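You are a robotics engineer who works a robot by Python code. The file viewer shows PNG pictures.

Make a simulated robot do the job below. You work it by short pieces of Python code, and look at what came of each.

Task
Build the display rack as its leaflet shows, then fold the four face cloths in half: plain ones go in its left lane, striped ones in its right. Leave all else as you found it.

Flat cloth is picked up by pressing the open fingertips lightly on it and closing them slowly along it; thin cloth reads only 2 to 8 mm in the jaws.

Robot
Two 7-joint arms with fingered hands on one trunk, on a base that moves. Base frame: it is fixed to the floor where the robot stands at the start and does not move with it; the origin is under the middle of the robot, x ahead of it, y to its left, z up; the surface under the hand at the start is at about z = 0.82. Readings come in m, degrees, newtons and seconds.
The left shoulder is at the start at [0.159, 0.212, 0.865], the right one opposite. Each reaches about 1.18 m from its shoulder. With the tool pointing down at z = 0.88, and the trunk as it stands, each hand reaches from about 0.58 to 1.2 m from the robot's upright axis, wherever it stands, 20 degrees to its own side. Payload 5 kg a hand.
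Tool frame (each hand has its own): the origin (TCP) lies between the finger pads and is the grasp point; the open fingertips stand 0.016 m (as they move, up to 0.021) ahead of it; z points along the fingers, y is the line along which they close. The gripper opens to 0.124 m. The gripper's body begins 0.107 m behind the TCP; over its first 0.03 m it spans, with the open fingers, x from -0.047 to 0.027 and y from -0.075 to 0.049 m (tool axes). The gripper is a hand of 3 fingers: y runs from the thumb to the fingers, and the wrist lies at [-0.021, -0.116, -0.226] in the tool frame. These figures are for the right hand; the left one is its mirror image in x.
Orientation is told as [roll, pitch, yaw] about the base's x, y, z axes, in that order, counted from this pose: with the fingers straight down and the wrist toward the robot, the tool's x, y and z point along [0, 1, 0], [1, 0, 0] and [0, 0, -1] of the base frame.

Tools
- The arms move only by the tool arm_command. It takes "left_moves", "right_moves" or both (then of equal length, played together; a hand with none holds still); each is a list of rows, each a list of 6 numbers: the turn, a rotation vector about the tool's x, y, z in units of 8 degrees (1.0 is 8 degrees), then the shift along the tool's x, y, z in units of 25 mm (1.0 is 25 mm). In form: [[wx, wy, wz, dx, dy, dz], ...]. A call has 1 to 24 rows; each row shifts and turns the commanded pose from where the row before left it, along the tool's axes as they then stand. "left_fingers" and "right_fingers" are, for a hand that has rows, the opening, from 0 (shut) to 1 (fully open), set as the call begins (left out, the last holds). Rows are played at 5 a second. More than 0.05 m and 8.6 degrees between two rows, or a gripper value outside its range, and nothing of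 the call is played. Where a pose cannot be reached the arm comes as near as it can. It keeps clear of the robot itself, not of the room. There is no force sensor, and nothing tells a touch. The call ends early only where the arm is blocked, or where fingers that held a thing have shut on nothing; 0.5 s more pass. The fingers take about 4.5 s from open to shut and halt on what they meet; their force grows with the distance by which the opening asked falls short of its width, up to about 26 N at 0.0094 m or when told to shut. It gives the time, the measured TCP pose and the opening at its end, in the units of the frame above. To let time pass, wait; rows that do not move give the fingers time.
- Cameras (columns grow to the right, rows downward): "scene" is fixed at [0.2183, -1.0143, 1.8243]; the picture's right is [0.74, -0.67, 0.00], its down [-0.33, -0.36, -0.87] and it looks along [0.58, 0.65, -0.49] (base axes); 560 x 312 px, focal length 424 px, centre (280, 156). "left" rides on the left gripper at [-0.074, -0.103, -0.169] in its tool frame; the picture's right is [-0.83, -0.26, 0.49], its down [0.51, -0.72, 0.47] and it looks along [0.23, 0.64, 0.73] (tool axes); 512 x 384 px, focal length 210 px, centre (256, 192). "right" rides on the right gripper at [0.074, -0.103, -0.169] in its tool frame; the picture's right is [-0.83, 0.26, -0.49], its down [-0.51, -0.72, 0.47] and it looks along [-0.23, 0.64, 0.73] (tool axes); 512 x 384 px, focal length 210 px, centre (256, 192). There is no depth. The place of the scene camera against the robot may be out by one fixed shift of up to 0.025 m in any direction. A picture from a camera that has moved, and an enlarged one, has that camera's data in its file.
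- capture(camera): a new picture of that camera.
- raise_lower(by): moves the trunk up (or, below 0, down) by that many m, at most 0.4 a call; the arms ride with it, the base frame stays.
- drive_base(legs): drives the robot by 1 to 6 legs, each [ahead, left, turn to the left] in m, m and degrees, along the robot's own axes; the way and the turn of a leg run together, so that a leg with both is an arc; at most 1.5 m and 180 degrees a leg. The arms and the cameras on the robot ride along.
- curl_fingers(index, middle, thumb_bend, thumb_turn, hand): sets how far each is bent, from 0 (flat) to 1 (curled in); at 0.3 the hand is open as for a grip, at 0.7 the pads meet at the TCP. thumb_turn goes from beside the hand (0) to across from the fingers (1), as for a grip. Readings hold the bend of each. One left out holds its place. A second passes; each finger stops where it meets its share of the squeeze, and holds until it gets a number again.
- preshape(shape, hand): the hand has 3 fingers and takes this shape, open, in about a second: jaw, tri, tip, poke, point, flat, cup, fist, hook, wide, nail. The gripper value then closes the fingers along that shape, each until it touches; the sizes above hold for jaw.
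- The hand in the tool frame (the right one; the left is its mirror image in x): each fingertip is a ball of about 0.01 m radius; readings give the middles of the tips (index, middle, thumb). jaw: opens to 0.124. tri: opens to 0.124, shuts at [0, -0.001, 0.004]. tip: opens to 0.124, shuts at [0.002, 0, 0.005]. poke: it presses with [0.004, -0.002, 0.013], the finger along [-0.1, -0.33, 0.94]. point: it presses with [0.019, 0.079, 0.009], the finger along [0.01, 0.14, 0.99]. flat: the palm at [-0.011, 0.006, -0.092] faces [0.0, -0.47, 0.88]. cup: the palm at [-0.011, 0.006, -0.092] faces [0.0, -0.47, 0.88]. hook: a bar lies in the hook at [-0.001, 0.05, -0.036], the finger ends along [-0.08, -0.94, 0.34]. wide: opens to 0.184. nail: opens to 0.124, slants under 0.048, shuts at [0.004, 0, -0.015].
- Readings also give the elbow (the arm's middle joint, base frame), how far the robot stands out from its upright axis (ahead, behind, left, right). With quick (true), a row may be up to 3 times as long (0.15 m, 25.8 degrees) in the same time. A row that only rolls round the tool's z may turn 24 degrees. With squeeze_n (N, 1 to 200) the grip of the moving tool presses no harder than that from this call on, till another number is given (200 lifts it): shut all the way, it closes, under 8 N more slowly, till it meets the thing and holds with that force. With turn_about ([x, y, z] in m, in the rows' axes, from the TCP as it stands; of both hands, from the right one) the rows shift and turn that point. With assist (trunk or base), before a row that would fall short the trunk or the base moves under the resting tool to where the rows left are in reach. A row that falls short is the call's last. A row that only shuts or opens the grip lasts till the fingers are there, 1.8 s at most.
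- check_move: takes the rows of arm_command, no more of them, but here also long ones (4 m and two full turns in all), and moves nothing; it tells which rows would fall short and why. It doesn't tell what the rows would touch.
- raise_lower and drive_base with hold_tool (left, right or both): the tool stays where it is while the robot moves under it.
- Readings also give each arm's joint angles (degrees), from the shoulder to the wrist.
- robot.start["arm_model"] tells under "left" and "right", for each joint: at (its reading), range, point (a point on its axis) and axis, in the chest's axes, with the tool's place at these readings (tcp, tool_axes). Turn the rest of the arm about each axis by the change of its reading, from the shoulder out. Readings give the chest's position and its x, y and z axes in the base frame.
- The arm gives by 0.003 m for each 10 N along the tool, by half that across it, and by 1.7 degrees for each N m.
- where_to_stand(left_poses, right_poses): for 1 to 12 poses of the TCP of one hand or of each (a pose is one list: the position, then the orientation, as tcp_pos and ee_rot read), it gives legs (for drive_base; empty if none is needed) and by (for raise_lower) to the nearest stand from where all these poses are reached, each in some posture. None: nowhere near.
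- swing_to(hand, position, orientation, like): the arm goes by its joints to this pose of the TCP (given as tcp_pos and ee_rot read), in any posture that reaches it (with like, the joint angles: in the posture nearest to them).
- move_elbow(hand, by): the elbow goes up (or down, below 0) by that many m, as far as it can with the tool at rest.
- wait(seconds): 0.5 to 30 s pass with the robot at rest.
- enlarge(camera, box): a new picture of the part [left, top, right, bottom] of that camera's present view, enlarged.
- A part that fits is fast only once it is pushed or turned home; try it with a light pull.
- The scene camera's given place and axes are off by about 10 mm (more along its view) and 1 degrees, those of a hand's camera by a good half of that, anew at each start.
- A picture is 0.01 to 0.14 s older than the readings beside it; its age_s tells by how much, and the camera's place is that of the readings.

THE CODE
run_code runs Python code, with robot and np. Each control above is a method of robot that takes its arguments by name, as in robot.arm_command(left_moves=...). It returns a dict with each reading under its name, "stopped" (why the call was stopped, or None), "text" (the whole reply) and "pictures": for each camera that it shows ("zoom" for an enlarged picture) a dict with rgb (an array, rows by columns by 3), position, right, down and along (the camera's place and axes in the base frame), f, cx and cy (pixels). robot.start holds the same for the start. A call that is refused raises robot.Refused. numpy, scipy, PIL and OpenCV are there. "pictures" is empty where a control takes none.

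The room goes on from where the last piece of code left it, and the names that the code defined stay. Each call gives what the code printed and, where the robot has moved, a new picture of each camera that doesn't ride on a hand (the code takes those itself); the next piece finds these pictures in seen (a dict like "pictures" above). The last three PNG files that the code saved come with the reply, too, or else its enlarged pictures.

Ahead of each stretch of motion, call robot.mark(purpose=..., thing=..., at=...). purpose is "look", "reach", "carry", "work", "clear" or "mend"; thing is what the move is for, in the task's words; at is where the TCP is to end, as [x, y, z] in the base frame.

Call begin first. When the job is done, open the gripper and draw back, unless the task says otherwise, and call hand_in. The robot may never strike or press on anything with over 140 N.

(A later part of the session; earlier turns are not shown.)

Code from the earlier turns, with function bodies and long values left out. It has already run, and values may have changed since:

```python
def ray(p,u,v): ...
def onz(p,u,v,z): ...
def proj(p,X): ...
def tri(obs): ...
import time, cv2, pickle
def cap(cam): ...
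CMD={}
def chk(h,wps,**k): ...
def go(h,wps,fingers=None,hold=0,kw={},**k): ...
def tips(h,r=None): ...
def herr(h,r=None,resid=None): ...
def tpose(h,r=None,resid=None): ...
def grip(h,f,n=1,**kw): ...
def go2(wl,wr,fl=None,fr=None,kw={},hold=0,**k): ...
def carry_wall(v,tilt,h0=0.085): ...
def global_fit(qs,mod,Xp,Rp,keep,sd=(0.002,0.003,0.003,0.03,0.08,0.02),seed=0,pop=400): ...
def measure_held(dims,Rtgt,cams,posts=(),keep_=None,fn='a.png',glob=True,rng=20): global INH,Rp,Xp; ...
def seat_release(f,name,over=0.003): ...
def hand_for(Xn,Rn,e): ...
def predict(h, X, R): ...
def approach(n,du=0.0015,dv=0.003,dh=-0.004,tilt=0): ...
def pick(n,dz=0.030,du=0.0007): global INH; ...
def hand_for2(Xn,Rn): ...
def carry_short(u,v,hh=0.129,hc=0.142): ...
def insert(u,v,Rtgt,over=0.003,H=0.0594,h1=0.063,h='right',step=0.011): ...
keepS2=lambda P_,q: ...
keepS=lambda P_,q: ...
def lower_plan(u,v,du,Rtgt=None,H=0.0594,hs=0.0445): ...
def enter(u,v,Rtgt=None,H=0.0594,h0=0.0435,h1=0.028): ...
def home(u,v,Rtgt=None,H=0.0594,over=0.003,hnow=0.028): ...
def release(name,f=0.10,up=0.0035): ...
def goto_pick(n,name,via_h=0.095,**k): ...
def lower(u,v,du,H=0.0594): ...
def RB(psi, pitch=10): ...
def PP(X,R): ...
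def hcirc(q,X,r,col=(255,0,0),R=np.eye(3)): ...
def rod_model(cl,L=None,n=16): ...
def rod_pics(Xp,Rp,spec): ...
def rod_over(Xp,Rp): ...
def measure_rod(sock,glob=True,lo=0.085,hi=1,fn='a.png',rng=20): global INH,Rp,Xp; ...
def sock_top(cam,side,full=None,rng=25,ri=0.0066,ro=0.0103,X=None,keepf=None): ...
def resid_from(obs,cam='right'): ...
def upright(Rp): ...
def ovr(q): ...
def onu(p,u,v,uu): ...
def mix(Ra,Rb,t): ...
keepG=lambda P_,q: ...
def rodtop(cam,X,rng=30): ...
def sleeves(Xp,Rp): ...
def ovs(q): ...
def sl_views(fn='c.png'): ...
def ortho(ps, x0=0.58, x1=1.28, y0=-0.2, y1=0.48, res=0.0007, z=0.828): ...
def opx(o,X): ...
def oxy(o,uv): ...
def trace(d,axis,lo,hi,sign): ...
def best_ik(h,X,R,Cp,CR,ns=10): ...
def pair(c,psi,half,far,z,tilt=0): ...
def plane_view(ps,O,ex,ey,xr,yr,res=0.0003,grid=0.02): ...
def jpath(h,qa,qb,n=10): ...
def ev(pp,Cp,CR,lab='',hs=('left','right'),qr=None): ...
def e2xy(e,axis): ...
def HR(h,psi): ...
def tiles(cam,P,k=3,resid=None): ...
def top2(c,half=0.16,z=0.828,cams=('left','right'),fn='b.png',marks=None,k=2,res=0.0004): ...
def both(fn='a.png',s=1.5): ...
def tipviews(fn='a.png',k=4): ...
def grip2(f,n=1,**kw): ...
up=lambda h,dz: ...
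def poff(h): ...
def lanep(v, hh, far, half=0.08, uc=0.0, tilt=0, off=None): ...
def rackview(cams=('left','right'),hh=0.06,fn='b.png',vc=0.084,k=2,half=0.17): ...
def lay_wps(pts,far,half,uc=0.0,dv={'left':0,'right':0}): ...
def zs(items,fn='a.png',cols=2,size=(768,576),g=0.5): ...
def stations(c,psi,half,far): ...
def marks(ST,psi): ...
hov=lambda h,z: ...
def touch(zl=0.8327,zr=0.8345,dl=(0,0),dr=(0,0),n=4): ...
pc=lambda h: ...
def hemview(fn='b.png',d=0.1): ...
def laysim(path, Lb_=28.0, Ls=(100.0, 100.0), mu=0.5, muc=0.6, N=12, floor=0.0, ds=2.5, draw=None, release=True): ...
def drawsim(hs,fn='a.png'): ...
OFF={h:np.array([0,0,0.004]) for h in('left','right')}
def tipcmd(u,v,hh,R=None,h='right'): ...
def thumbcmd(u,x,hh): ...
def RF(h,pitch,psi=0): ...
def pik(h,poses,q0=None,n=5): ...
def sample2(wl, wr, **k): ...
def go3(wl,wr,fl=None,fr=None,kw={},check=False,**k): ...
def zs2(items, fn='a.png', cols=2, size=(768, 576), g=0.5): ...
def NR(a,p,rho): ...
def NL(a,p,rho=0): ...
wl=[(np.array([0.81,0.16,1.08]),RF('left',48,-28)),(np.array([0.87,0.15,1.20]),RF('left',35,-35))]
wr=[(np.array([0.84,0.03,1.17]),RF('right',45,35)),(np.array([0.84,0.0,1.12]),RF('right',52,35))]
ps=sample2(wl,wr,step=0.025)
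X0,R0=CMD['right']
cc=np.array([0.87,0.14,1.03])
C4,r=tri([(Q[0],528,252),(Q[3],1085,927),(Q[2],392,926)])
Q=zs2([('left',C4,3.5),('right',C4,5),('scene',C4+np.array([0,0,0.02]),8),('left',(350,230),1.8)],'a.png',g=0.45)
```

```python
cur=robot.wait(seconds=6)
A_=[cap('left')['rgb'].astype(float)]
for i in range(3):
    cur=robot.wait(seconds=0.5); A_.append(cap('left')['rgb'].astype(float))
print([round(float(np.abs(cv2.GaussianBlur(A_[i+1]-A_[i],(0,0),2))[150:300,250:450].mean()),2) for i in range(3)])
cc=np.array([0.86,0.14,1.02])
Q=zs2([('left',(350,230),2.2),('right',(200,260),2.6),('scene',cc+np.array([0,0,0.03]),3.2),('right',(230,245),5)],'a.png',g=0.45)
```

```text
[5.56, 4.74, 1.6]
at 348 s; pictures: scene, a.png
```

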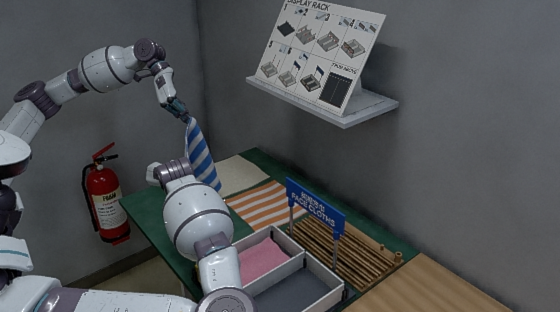

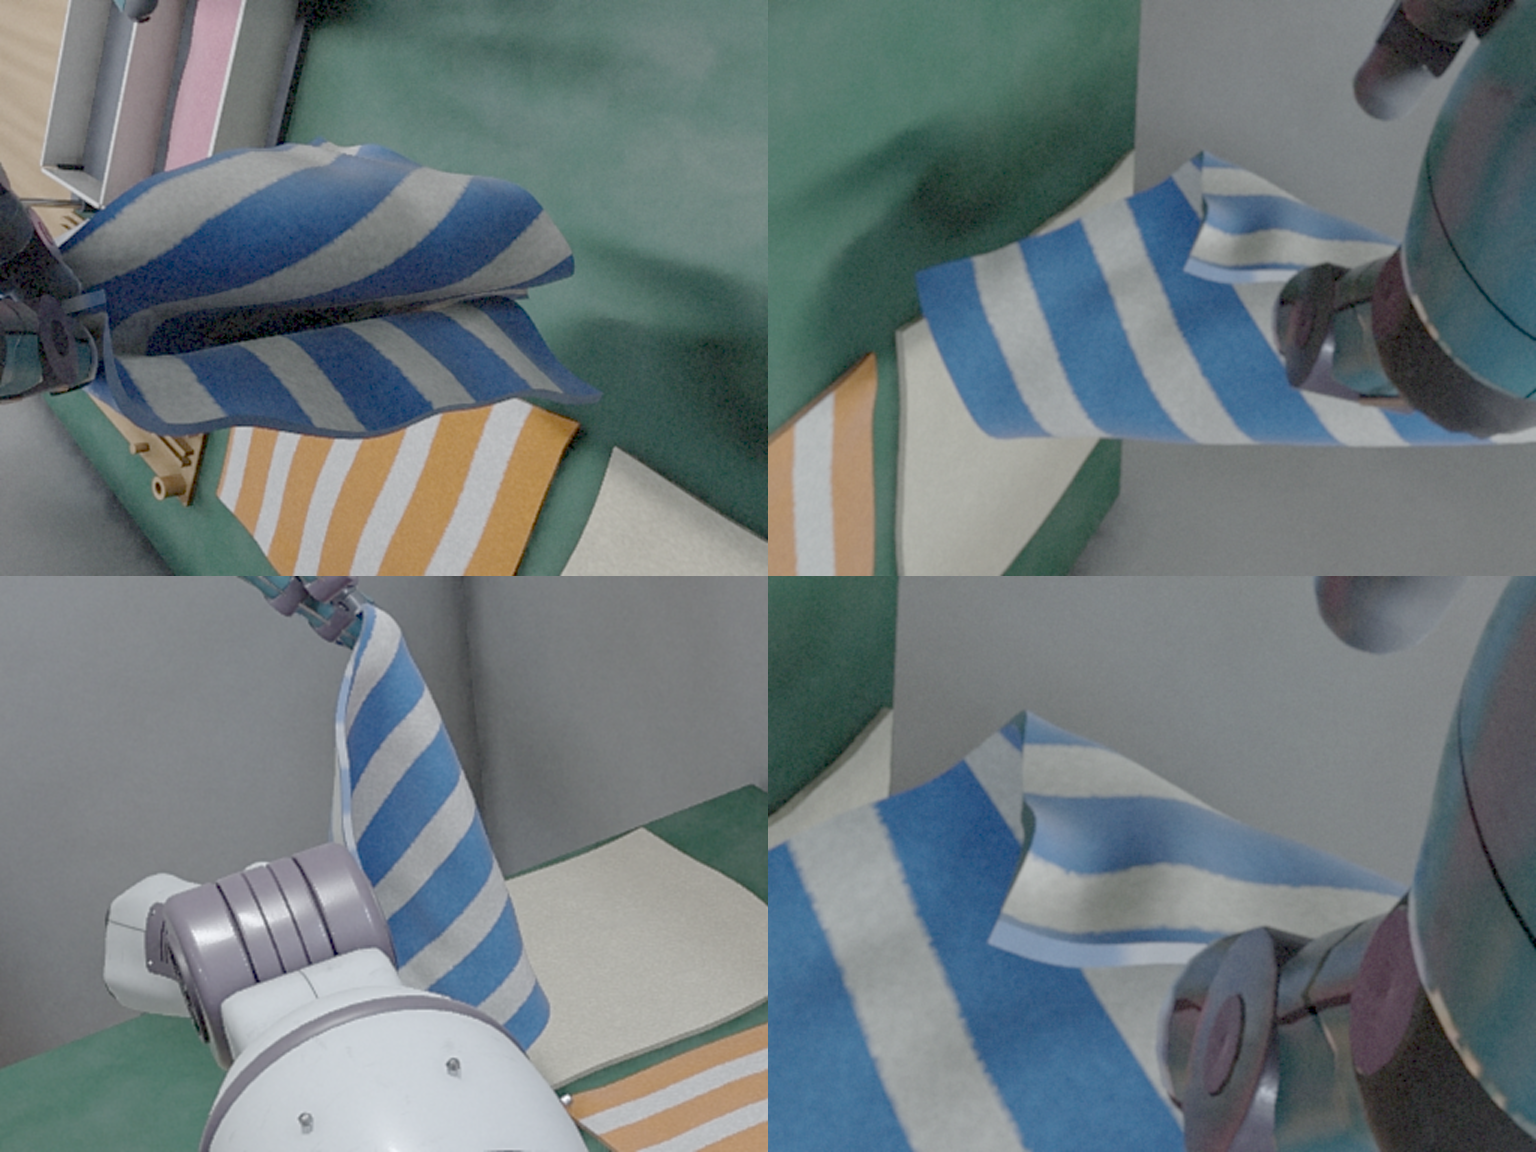

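```python
C4,r=tri([(Q[0],320,138),(Q[3],988,944)]); print('C4',C4.round(4),r)
print('scene proj',proj(Q[2],C4))
k1,r=tri([(Q[0],528,295),(Q[1],917,274)]); print('C2 low',k1.round(4),r)
for nm,uvl,uvr in (('bend',(520,185),(1025,712)),('e',(365,147),(1030,835)),('e',(385,147),(1022,800))):
    X,r=tri([(Q[0],*uvl),(Q[3],*uvr)]); print(nm,X.round(4),r)
print(tpose('left')[0])
o,d=ray(Q[0],600,400); 
for L in (0.30,0.34,0.38): print('C1 ray',(o+d*L).round(3), np.linalg.norm(o+d*L-tpose('left')[0]).round(3))
# hem: scene ray / right ray
for uv in ((345,760),(355,850)):
    o,d=ray(Q[2],*uv); 
    for L in (1.40,1.43,1.46): X=o+d*L; print(uv,X.round(3),proj(Q[0],X).round(),proj(Q[3],X).round())
```

```text
C4 [0.8091 0.0685 1.0244] [0.0006047680275264645, 0.000604768027526432]
scene proj [379.9261 979.7848]
C2 low [0.8776 0.1071 0.88  ] [0.00029030029060217867, 0.00029030029060214137]
bend [0.812  0.1522 0.9938] [0.00015610920984223268, 0.00015610920984230516]
e [0.8068 0.0953 1.0207] [0.0021516253102752745, 0.002151625310275207]
e [0.8047 0.1024 1.0157] [0.002561886015307065, 0.002561886015307085]
[0.8688 0.1492 1.2014]
C1 ray [0.874 0.213 1.028] 0.185
C1 ray [0.885 0.199 0.992] 0.216
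C1 ray [0.895 0.184 0.956] 0.249
(345, 760) [0.807 0.072 1.168] [72. 98.] [1819. 1122.]
(345, 760) [0.819 0.095 1.154] [125. 141.] [1719. 1069.]
(345, 760) [0.832 0.119 1.14 ] [184. 189.] [1638. 1026.]
(355, 850) [0.795 0.051 1.125] [139.  80.] [1550. 1079.]
(355, 850) [0.807 0.074 1.11 ] [191. 116.] [1467. 1027.]
(355, 850) [0.819 0.097 1.095] [246. 156.] [1400.  985.]
at 348 s; pictures: none, as the robot has not moved
```

```python
PIN=C4+0.016*np.array([-0.08,0.99,-0.14])+0.013*np.array([0.0,0.1,0.99]); print(PIN)
RR=RF('right',58,68)
XG=PIN-RR@np.array([0.002,0,0.005])-herr('right')[1][:3]
w=[(XG-0.075*RR[:,2]+np.array([-0.01,0,0]),RF('right',58,62)),(XG-0.04*RR[:,2],RR),(XG,RR)]
pik('right',w); chk('right',w,step=0.02)
robot.mark(purpose='mend',thing='blue striped face cloth',at=XG.round(3).tolist())
go('right',w,fingers=0.3,step=0.02,blend=0.02)
print(cur['right_elbow'], tips('right')+herr('right')[1][:3])
Q=zs2([('left',PIN,5),('right',PIN,4),('scene',PIN+np.array([0.0,0,0.01]),4),('right',PIN,1.5)],'a.png',g=0.45)
```

```text
[0.8078 0.0856 1.0351]
right [0.773 0.023 1.077] e0 m39@4 [110, 38, -66, 105, -49, 61, 61] [ 0.54 -0.53  1.08]
right [0.794 0.051 1.059] e0 m46@4 [110, 32, -67, 98, -47, 67, 54] [ 0.57 -0.49  1.07]
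right [0.807 0.082 1.038] e0 m49@4 [109, 29, -69, 95, -48, 65, 53] [ 0.58 -0.47  1.07]
11 rows; every row is in reach
right fingertips at the last pose, as now bent (base frame): [[0.778, 0.097, 1.034], [0.795, 0.041, 1.079], [0.838, 0.072, 1.036]]
t=350.6 right [0.8062 0.0823 1.0371] [-58.0, -0.1, 158.0] gap 0.0372 off [-0.7082  0.2195 -0.5373] mm [ 0.   0.1 -0. ] q [108.3, 28.3, -68.0, 94.9, -49.1, 65.8, 53.3] elbz 1.061
[0.582, -0.4651, 1.061] [[0.781  0.0975 1.0357]
 [0.7952 0.0425 1.0797]
 [0.8352 0.0742 1.0376]]
at 351 s; pictures: scene, a.png
```

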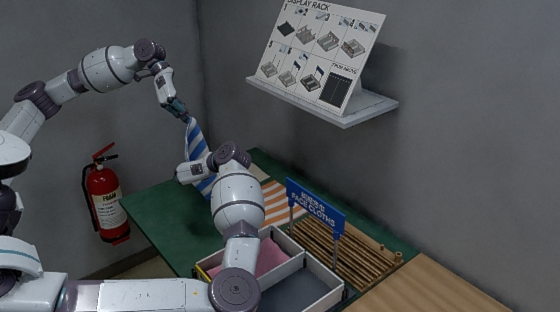

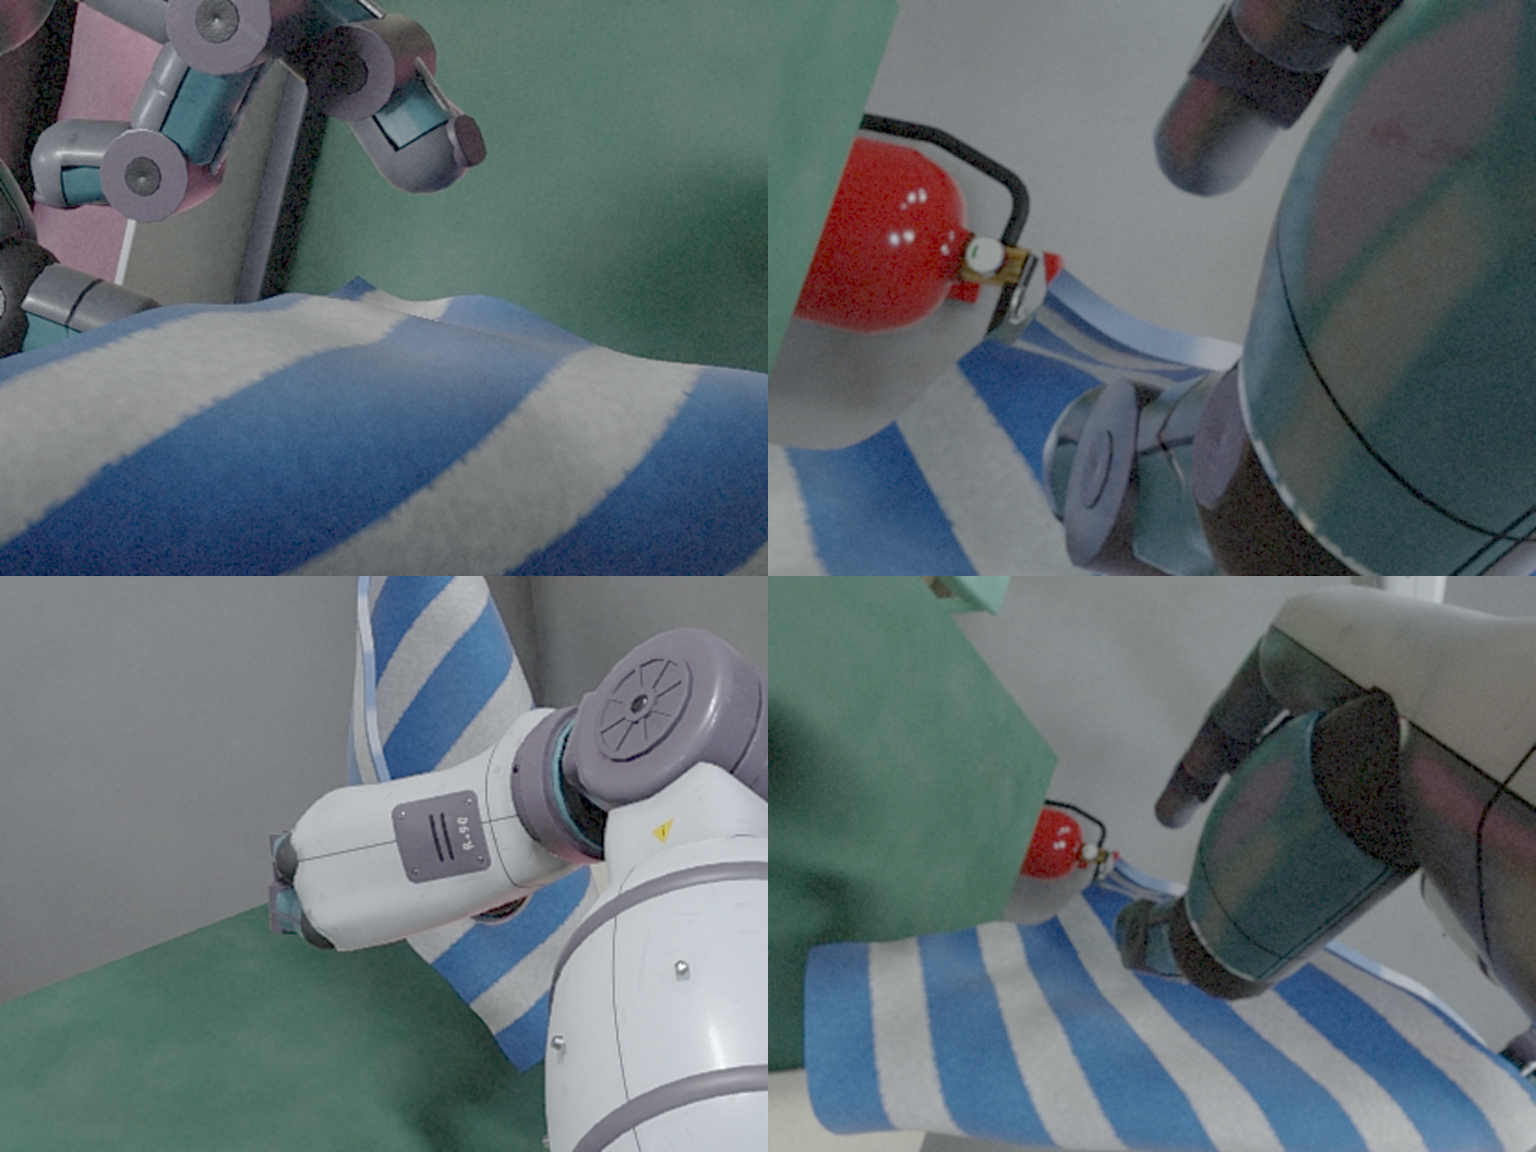

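```python
X,r=tri([(Q[0],358,277),(Q[1],1058,274)]); Xt,Rt=tpose('right'); print(X.round(4),r,(Rt.T@(X-Xt)).round(4))
loc=Rt.T@(X-Xt)
assert 0.005<loc[0]<0.03 and -0.025<loc[2]<0.002 and abs(loc[1])<0.017
grip('right',0.0,n=2)
Q=zs2([('left',PIN,4),('right',PIN,4),('left',PIN,1.5),('right',PIN,1.5)],'a.png',g=0.45)
```

```text
[0.8091 0.0682 1.0244] [0.0014444776812893535, 0.001444477681289457] [ 0.0188 -0.0083 -0.0029]
t=353.6 right [0.8063 0.0819 1.0372] [-58.1, 0.0, 158.0] gap 0.0 off [-0.6082 -0.1805 -0.4373] mm [ 0.1 -0.  -0. ] q [108.3, 28.4, -67.9, 95.0, -49.2, 65.8, 53.3] elbz 1.0611
[[0.0036, 0.0067, 0.0065], [-0.0129, -0.0054, -0.067], [0.0009, -0.0121, 0.0046]]
at 354 s; pictures: scene, a.png
```

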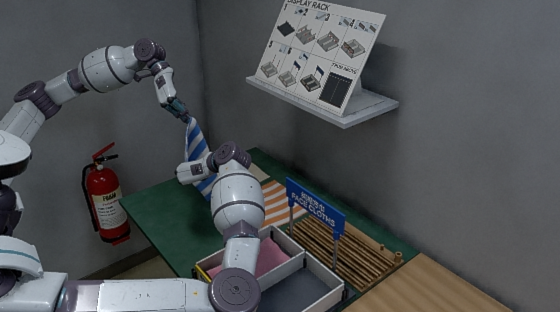

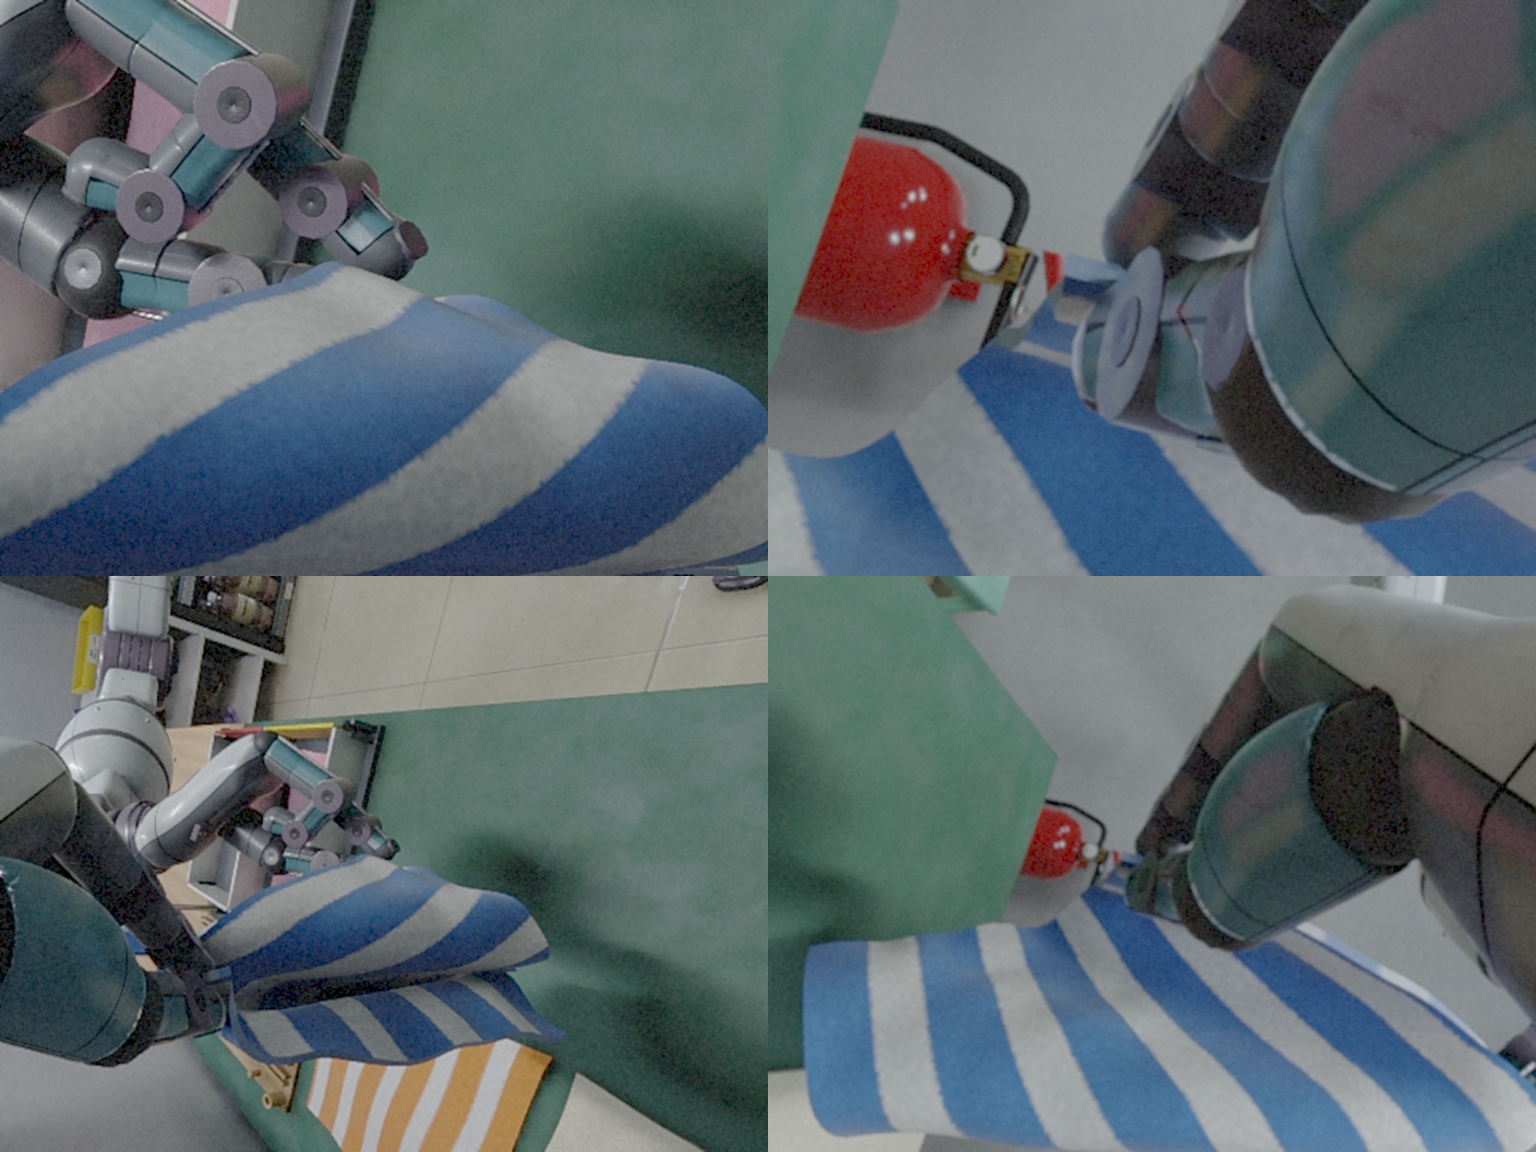

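```python
wl=[(np.array([0.88,0.20,1.19]),RF('left',33,-42)),(np.array([0.90,0.262,1.12]),RF('left',30,-50))]
wr=[(np.array([0.85,0.055,1.11]),RF('right',44,60)),(np.array([0.90,0.052,1.12]),RF('right',30,52))]
ps=sample2(wl,wr,step=0.025); print([round(float(np.linalg.norm(a_[0]-b_[0])),3) for a_,b_ in zip(ps['left'],ps['right'])])
Cp=np.array(cur['chest position']); CR=np.array(cur['chest axes']).T
pik('left',wl+[(np.array([0.69,0.262,0.85]),RF('left',25,-45))]); pik('right',wr+[(np.array([0.69,0.052,0.85]),RF('right',25,45))])
go3(wl,wr,check=True,step=0.025)
```

```text
[0.183, 0.175, 0.168, 0.165, 0.168, 0.174, 0.183, 0.195, 0.205, 0.21]
left [0.88 0.2  1.19] e0 m23@6 [120, 56, -57, 87, 127, -92, -96] [0.55 0.55 1.16]
left [0.9   0.262 1.12 ] e0 m15@6 [119, 58, -63, 79, 130, -100, -111] [0.54 0.55 1.16]
left [0.69  0.262 0.85 ] e0 m27@4 [87, 82, -63, 117, 124, -69, -113] [0.36 0.65 1.11]
right [0.85  0.055 1.11 ] e0 m42@6 [121, 26, -72, 86, -49, 73, 69] [ 0.6  -0.45  1.16]
right [0.9   0.052 1.12 ] e0 m35@6 [128, 18, -78, 72, -50, 80, 79] [ 0.63 -0.39  1.21]
right [0.69  0.052 0.85 ] e0 m31@4 [111, 33, -88, 113, -74, 54, 102] [ 0.56 -0.5   1.07]
10 every row is in reach
left fingertips at the last pose, as now bent (base frame): [[0.891, 0.256, 1.114], [0.886, 0.282, 1.189], [0.908, 0.267, 1.116]]
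right fingertips at the last pose, as now bent (base frame): [[0.893, 0.056, 1.113], [0.888, 0.03, 1.187], [0.909, 0.045, 1.116]]
at 354 s; pictures: scene
```

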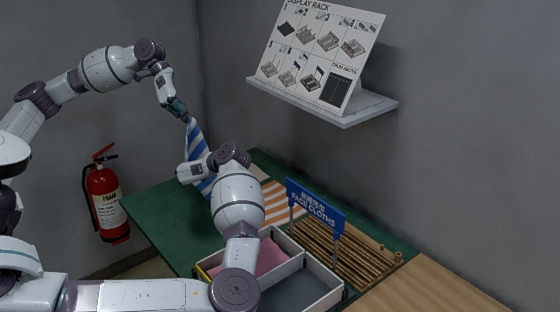

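```python
wl[-1]=(np.array([0.90,0.259,1.11]),RF('left',28,-50)); wr[-1]=(np.array([0.90,0.054,1.11]),RF('right',28,52))
robot.mark(purpose='mend',thing='blue striped face cloth',at=[0.90,0.259,1.11])
go3(wl,wr,step=0.022)
cur=robot.wait(seconds=1.5)
cc=np.array([0.9,0.16,1.0])
Q=zs2([('left',(256,192),1),('right',(256,192),1),('scene',cc,2.5),('left',(370,290),1.8)],'a.png',g=0.45)
```

```text
t=356.5 left [0.8998 0.2587 1.1104] [28.1, 0.2, -140.2] gap 0.0 off [-0.2 -0.3  0.4] mm [ 0.1 -0.2 -0.2] q [132.6, 58.8, -84.5, 78.8, 137.0, -94.7, -115.5] elbz 1.206
t=356.5 right [0.8998 0.0539 1.1091] [-28.0, 0.2, 141.9] gap 0.0 off [-0.2 -0.1 -0.9] mm [-0.1 -0.2 -0.1] q [128.5, 17.7, -78.6, 71.7, -49.9, 80.9, 79.1] elbz 1.2098
at 359 s; pictures: scene, a.png
```

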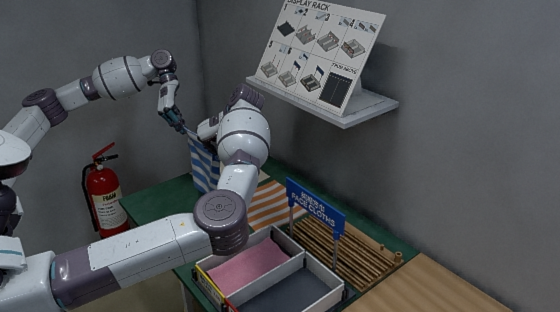

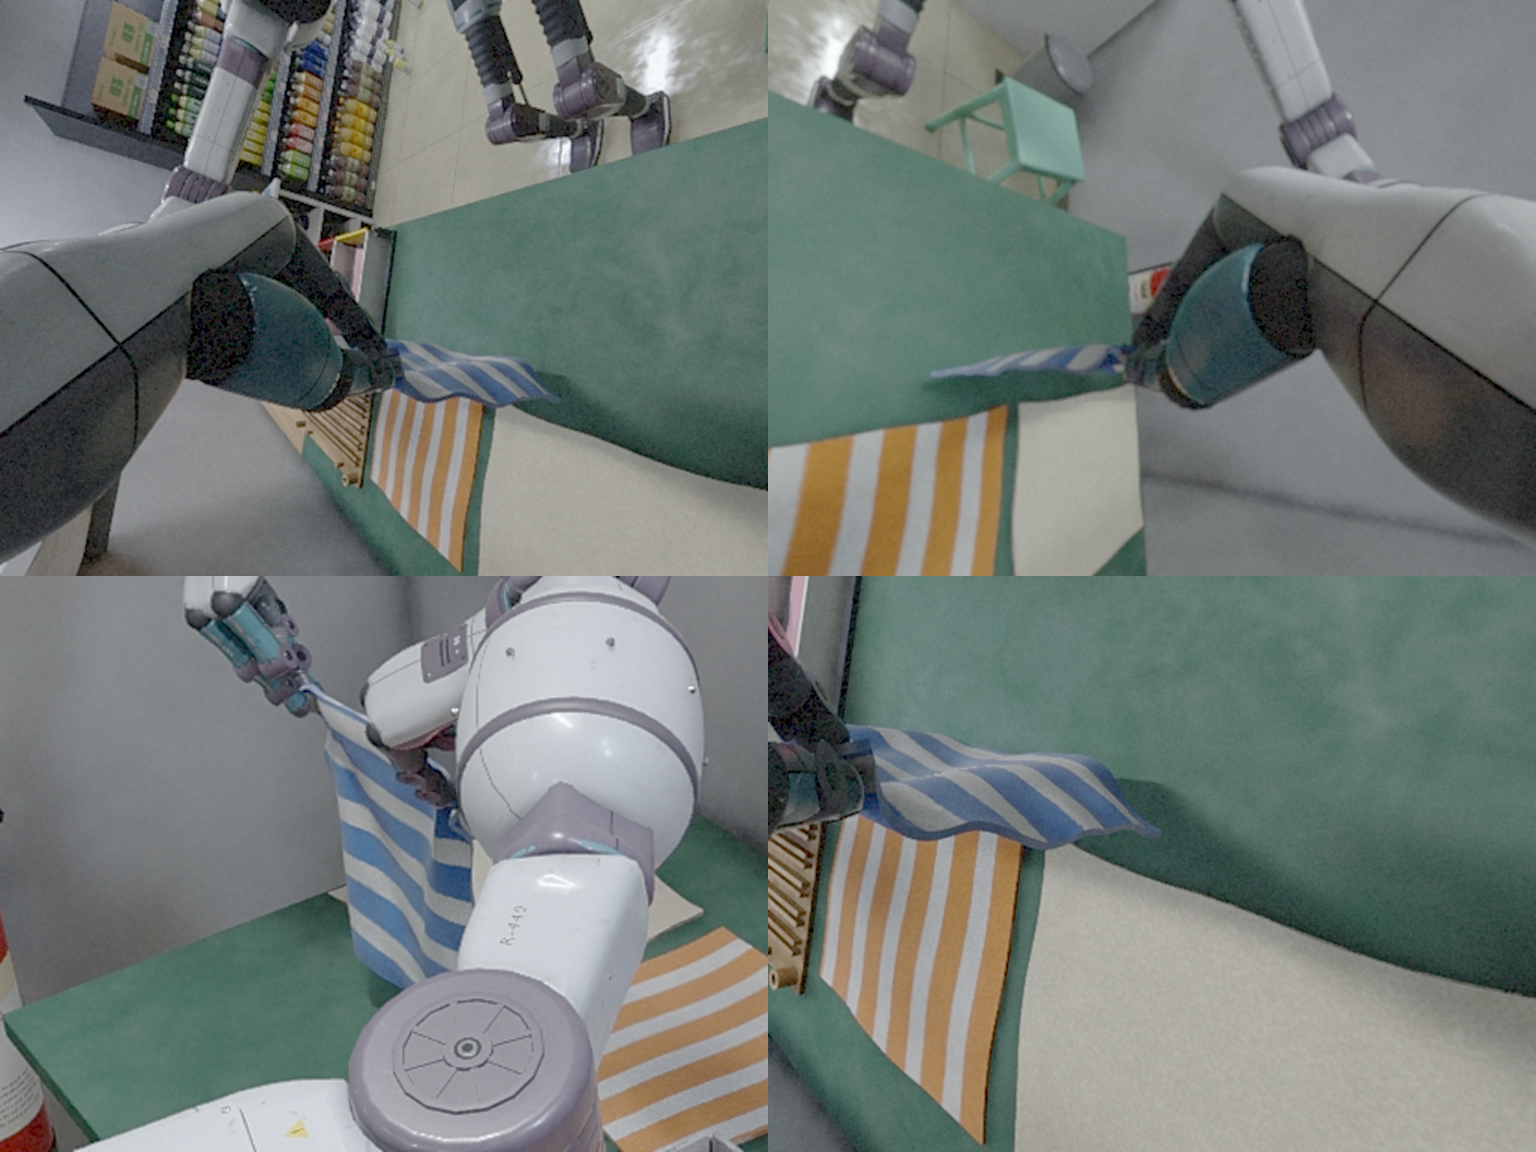

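```python
X,r=tri([(Q[3],1161,833),(Q[2],355,955)]); print('C1',X.round(4),r)
print('C2',onz(Q[1],932,375,X[2]).round(3))
for uv in ((1100,757),(1000,750)): print('edge',onz(Q[3],*uv,X[2]).round(3))
print('cream',[onz(Q[3],*uv,0.829).round(3) for uv in ((1046,848),(1300,935),(1535,995))], 'orange',[onz(Q[1],*uv,0.829).round(3) for uv in ((1007,405),(870,430),(770,447))])
print('front edge',[onz(Q[0],*uv,0.825).round(3) for uv in ((400,226),(560,178),(765,118))], 'left', onz(Q[1],1125,238,0.825).round(3))
```

```text
C1 [0.9218 0.2512 0.8597] [0.009856623842395162, 0.00985662384239529]
C2 [0.905 0.033 0.86 ]
edge [0.891 0.205 0.86 ]
edge [0.896 0.119 0.86 ]
cream [array([0.966, 0.144, 0.829]), array([0.972, 0.306, 0.829]), array([0.966, 0.387, 0.829])] orange [array([0.956, 0.13 , 0.829]), array([ 0.948, -0.006,  0.829]), array([ 0.944, -0.066,  0.829])]
front edge [array([ 0.632, -0.145,  0.825]), array([0.649, 0.221, 0.825]), array([0.658, 0.398, 0.825])] left [0.67  0.416 0.825]
at 359 s; pictures: none, as the robot has not moved
```

```python
pts=[(0.925,1.088),(0.895,1.06),(0.85,1.023),(0.79,0.965),(0.725,0.90),(0.688,0.853)]
wl=[(np.array([x,0.261,z]),RF('left',28-8*i/5,-50+5*i/5)) for i,(x,z) in enumerate(pts)]
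wr=[(np.array([x,0.052,z]),RF('right',28-8*i/5,52-5*i/5)) for i,(x,z) in enumerate(pts)]
go3(wl,wr,check=True,step=0.022,blend=0.015)
robot.mark(purpose='mend',thing='blue striped face cloth',at=[0.688,0.261,0.853])
go3(wl,wr,step=0.022,blend=0.015)
cc=np.array([0.8,0.16,0.83])
Q=zs2([('left',(256,192),1),('right',(256,192),1),('scene',cc,3),('left',(370,310),1.8)],'a.png',g=0.45)
```

```text
19 every row is in reach
left fingertips at the last pose, as now bent (base frame): [[0.679, 0.255, 0.847], [0.681, 0.272, 0.925], [0.695, 0.267, 0.849]]
right fingertips at the last pose, as now bent (base frame): [[0.682, 0.055, 0.846], [0.682, 0.041, 0.924], [0.697, 0.044, 0.849]]
t=363.6 left [0.6871 0.2604 0.8535] [19.9, 0.1, -135.1] gap 0.0 off [-0.9 -0.6  0.5] mm [ 0.1 -0.  -0.1] q [117.4, 80.7, -94.7, 116.5, 125.7, -69.6, -110.5] elbz 1.1419
t=363.6 right [0.6878 0.0516 0.8521] [-20.0, -0.2, 137.0] gap 0.0 off [-0.2 -0.4 -0.9] mm [0.1 0.1 0. ] q [116.1, 31.0, -92.7, 110.7, -67.3, 55.6, 100.0] elbz 1.104
at 364 s; pictures: scene, a.png
```

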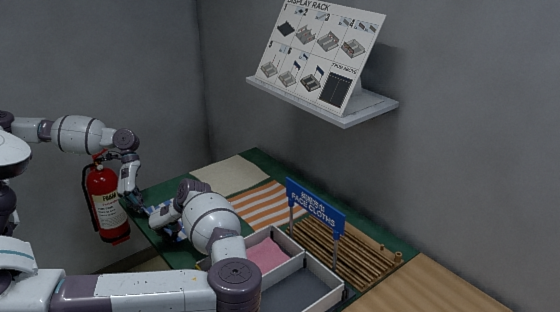

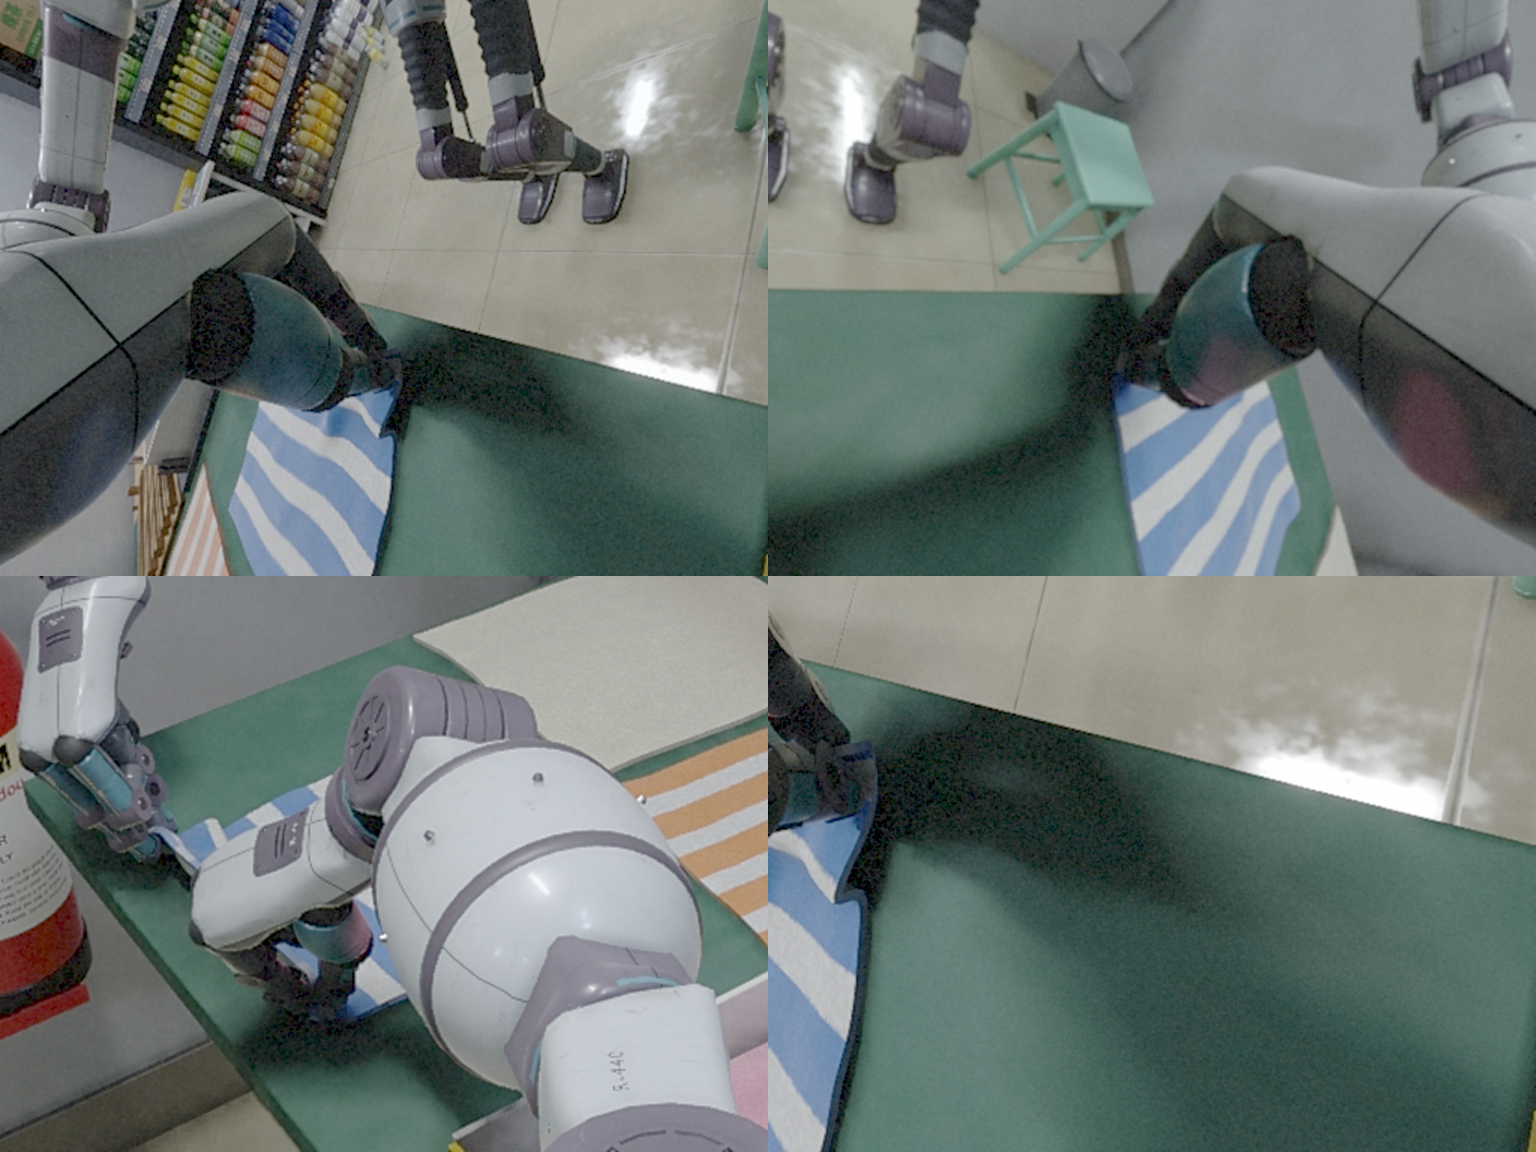

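```python
robot.mark(purpose='mend',thing='blue striped face cloth',at=[0.885,0.157,0.95])
grip2(0.33,n=1)
wl=[(CMD['left'][0]+np.array([-0.005,0.015,0.05]),CMD['left'][1]),(np.array([0.78,0.25,0.96]),RF('left',8,-22)),(np.array([0.885,0.175,0.96]),HR('left',0))]
wr=[(CMD['right'][0]+np.array([-0.005,-0.015,0.05]),CMD['right'][1]),(np.array([0.69,0.07,0.95]),RF('right',10,25)),(np.array([0.715,0.14,0.96]),HR('right',0))]
go3(wl,wr,check=True,step=0.03)
go3(wl,wr,step=0.03)
O_=top2((0.80,0.157),half=0.17)
```

```text
t=364.7 left [0.6872 0.2607 0.8537] [19.9, 0.1, -135.2] gap 0.0415 off [-0.8 -0.3  0.7] mm [ 0.1 -0.  -0.2] q [117.4, 80.7, -94.7, 116.5, 125.7, -69.7, -110.5] elbz 1.142
t=364.7 right [0.688  0.0517 0.8526] [-20.0, -0.2, 137.0] gap 0.0435 off [ 0.  -0.3 -0.4] mm [0.1 0.1 0. ] q [116.2, 31.0, -92.7, 110.6, -67.3, 55.6, 99.9] elbz 1.104
[[-0.0012, 0.0309, 0.0051], [0.0133, -0.0043, -0.0574], [-0.0003, -0.032, 0.0043]] [[-0.0001, 0.0314, 0.0048], [-0.0131, -0.0047, -0.0568], [0.0006, -0.0317, 0.0033]]
12 every row is in reach
left fingertips at the last pose, as now bent (base frame): [[0.883, 0.144, 0.956], [0.897, 0.18, 1.018], [0.884, 0.207, 0.956]]
right fingertips at the last pose, as now bent (base frame): [[0.714, 0.171, 0.955], [0.728, 0.135, 1.017], [0.715, 0.108, 0.957]]
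t=367.6 left [0.8844 0.1746 0.9609] [-0.1, -1.0, -90.2] gap 0.0418 off [-0.6 -0.4  0.9] mm [-0.2  0.1 -0.2] q [126.4, 57.7, -92.4, 91.7, 123.0, -67.7, -56.3] elbz 1.1759
t=367.6 right [0.7147 0.1397 0.96  ] [0.0, -0.5, 90.1] gap 0.0435 off [-0.3 -0.3 -0. ] mm [-0.3 -0.   0.1] q [133.0, 20.0, -98.7, 106.1, -72.3, 45.8, 164.4] elbz 1.237
at 368 s; pictures: scene, b.png
```

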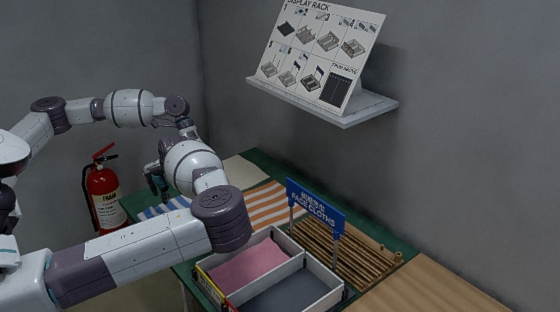

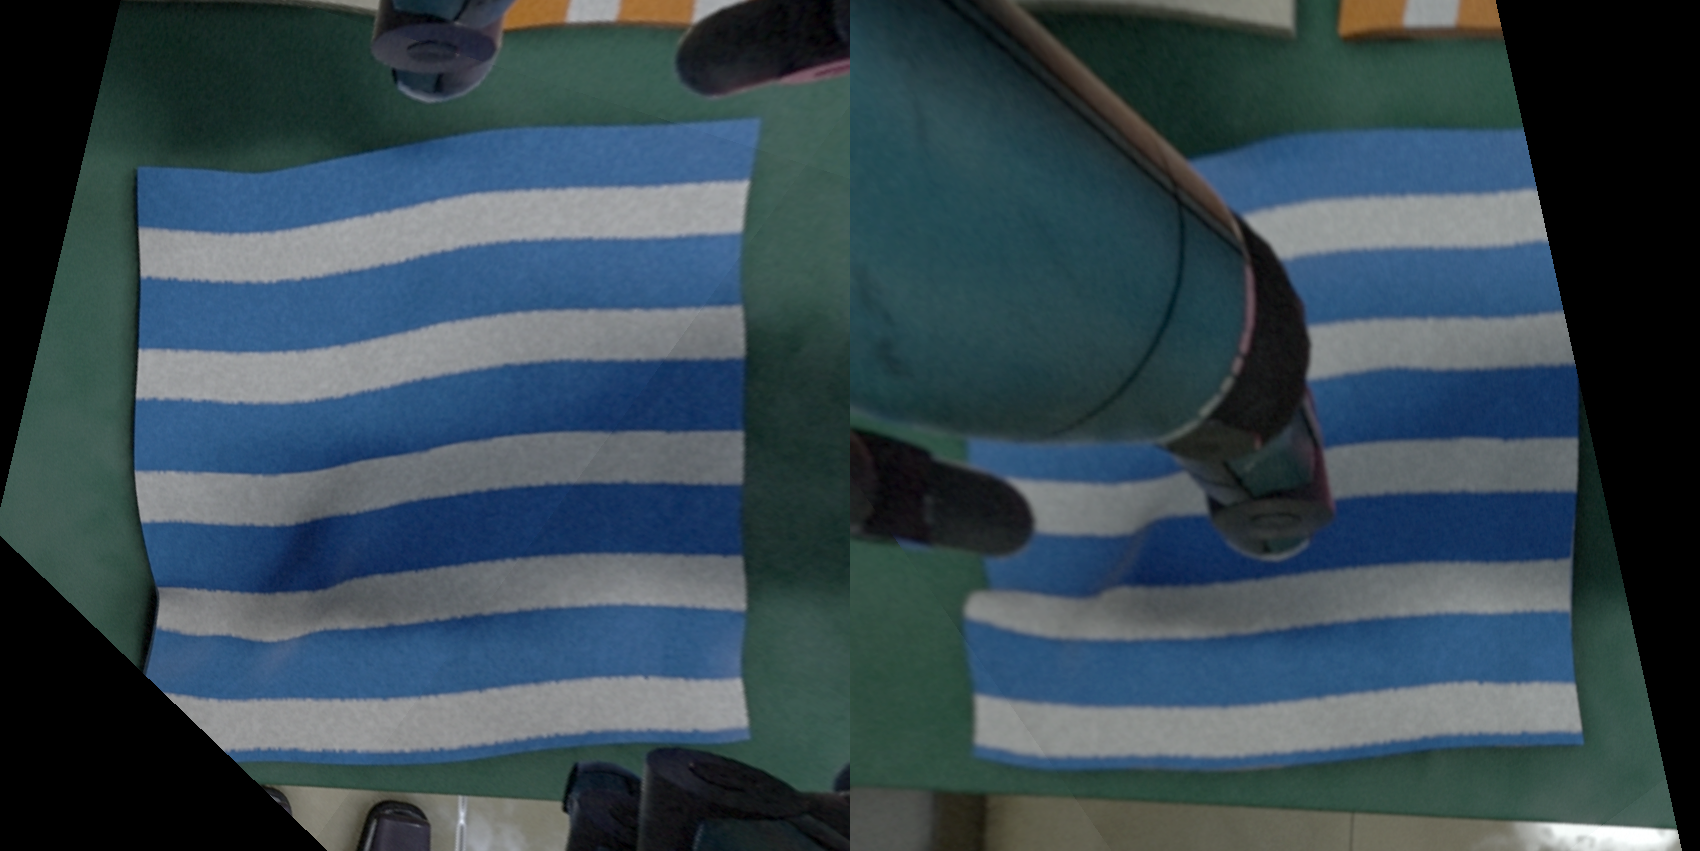

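```python
print(OFF, poff('left'), poff('right'))
psi=0.5
ST={'left':np.array([0.7924+0.083,0.151,0.828]),'right':np.array([0.7915-0.083,0.1526,0.828])}
print(hov('left',0.868),hov('right',0.868))
go3([hov('left',0.868),hov('left',0.833)],[hov('right',0.868),hov('right',0.834)],check=True)
Cp=np.array(cur['chest position']); CR=np.array(cur['chest axes']).T
pik('right',[hov('right',0.868),hov('right',0.834)])
```

```text
{'left': array([0.   , 0.   , 0.004]), 'right': array([0.   , 0.   , 0.004])} [ 0.     -0.0095  0.004 ] [ 0.     -0.0088  0.004 ]
(array([0.8754, 0.151 , 0.868 ]), array([[ 1.    ,  0.0087,  0.0001],
       [ 0.0087, -0.9999, -0.014 ],
       [ 0.    ,  0.014 , -0.9999]])) (array([0.7085, 0.1526, 0.868 ]), array([[-1.    , -0.0087, -0.0001],
       [-0.0087,  0.9999,  0.014 ],
       [ 0.    ,  0.014 , -0.9999]]))
5 every row is in reach
left fingertips at the last pose, as now bent (base frame): [[0.874, 0.119, 0.829], [0.887, 0.155, 0.891], [0.874, 0.183, 0.83]]
right fingertips at the last pose, as now bent (base frame): [[0.707, 0.184, 0.829], [0.721, 0.148, 0.891], [0.709, 0.122, 0.831]]
right [0.708 0.153 0.868] e0 m22@3 [146, 9, -125, 106, -48, 20, 147] [ 0.61 -0.32  1.33]
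right [0.708 0.153 0.834] e0 m17@3 [147, 6, -130, 105, -38, 15, 137] [ 0.62 -0.29  1.33]
at 368 s; pictures: scene
```

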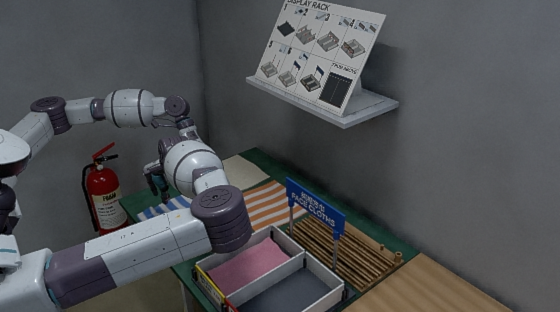

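```python
robot.mark(purpose='reach',thing='blue striped face cloth',at=[0.875,0.151,0.833])
cur=robot.preshape(shape='jaw',hand='left'); cur=robot.preshape(shape='jaw',hand='right')
go2([hov('left',0.86)],[hov('right',0.86)],fl=0.34,fr=0.34,n=8,hold=2)
print(cur['left_fingertips'],cur['right_fingertips'])
tp={h:tips(h)+herr(h)[1][:3] for h in('left','right')}; print(tp)
O_=top2((0.80,0.157),half=0.17,z=0.831,marks=[np.r_[t[:2],0.831] for h in tp for t in tp[h]])
```

```text
t=371.7 left [0.8743 0.1505 0.8607] [-0.1, -1.0, -89.8] gap 0.042 off [-1.1 -0.5  0.7] mm [-0.2  0.1 -0.3] q [121.1, 56.6, -96.5, 93.8, 120.3, -58.4, -57.6] elbz 1.1442
t=371.7 right [0.7088 0.1529 0.86  ] [-0.2, -0.8, 90.5] gap 0.0437 off [0.3 0.3 0. ] mm [ 0.  -0.2 -0. ] q [128.2, 17.5, -105.1, 105.6, -79.6, 38.6, 165.7] elbz 1.1921
[[-0.0079, 0.0293, 0.0046], [0.0163, 0.0311, 0.0041], [-0.0004, -0.03, 0.0027]] [[0.0078, 0.0313, 0.0048], [-0.0155, 0.0309, 0.0046], [0.0003, -0.0329, 0.0043]]
{'left': array([[0.8667, 0.1201, 0.8572],
       [0.8909, 0.1184, 0.8577],
       [0.874 , 0.1794, 0.8581]]), 'right': array([[0.7012, 0.1845, 0.8571],
       [0.7245, 0.1842, 0.8574],
       [0.7093, 0.1203, 0.8567]])}
at 372 s; pictures: scene, b.png
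```

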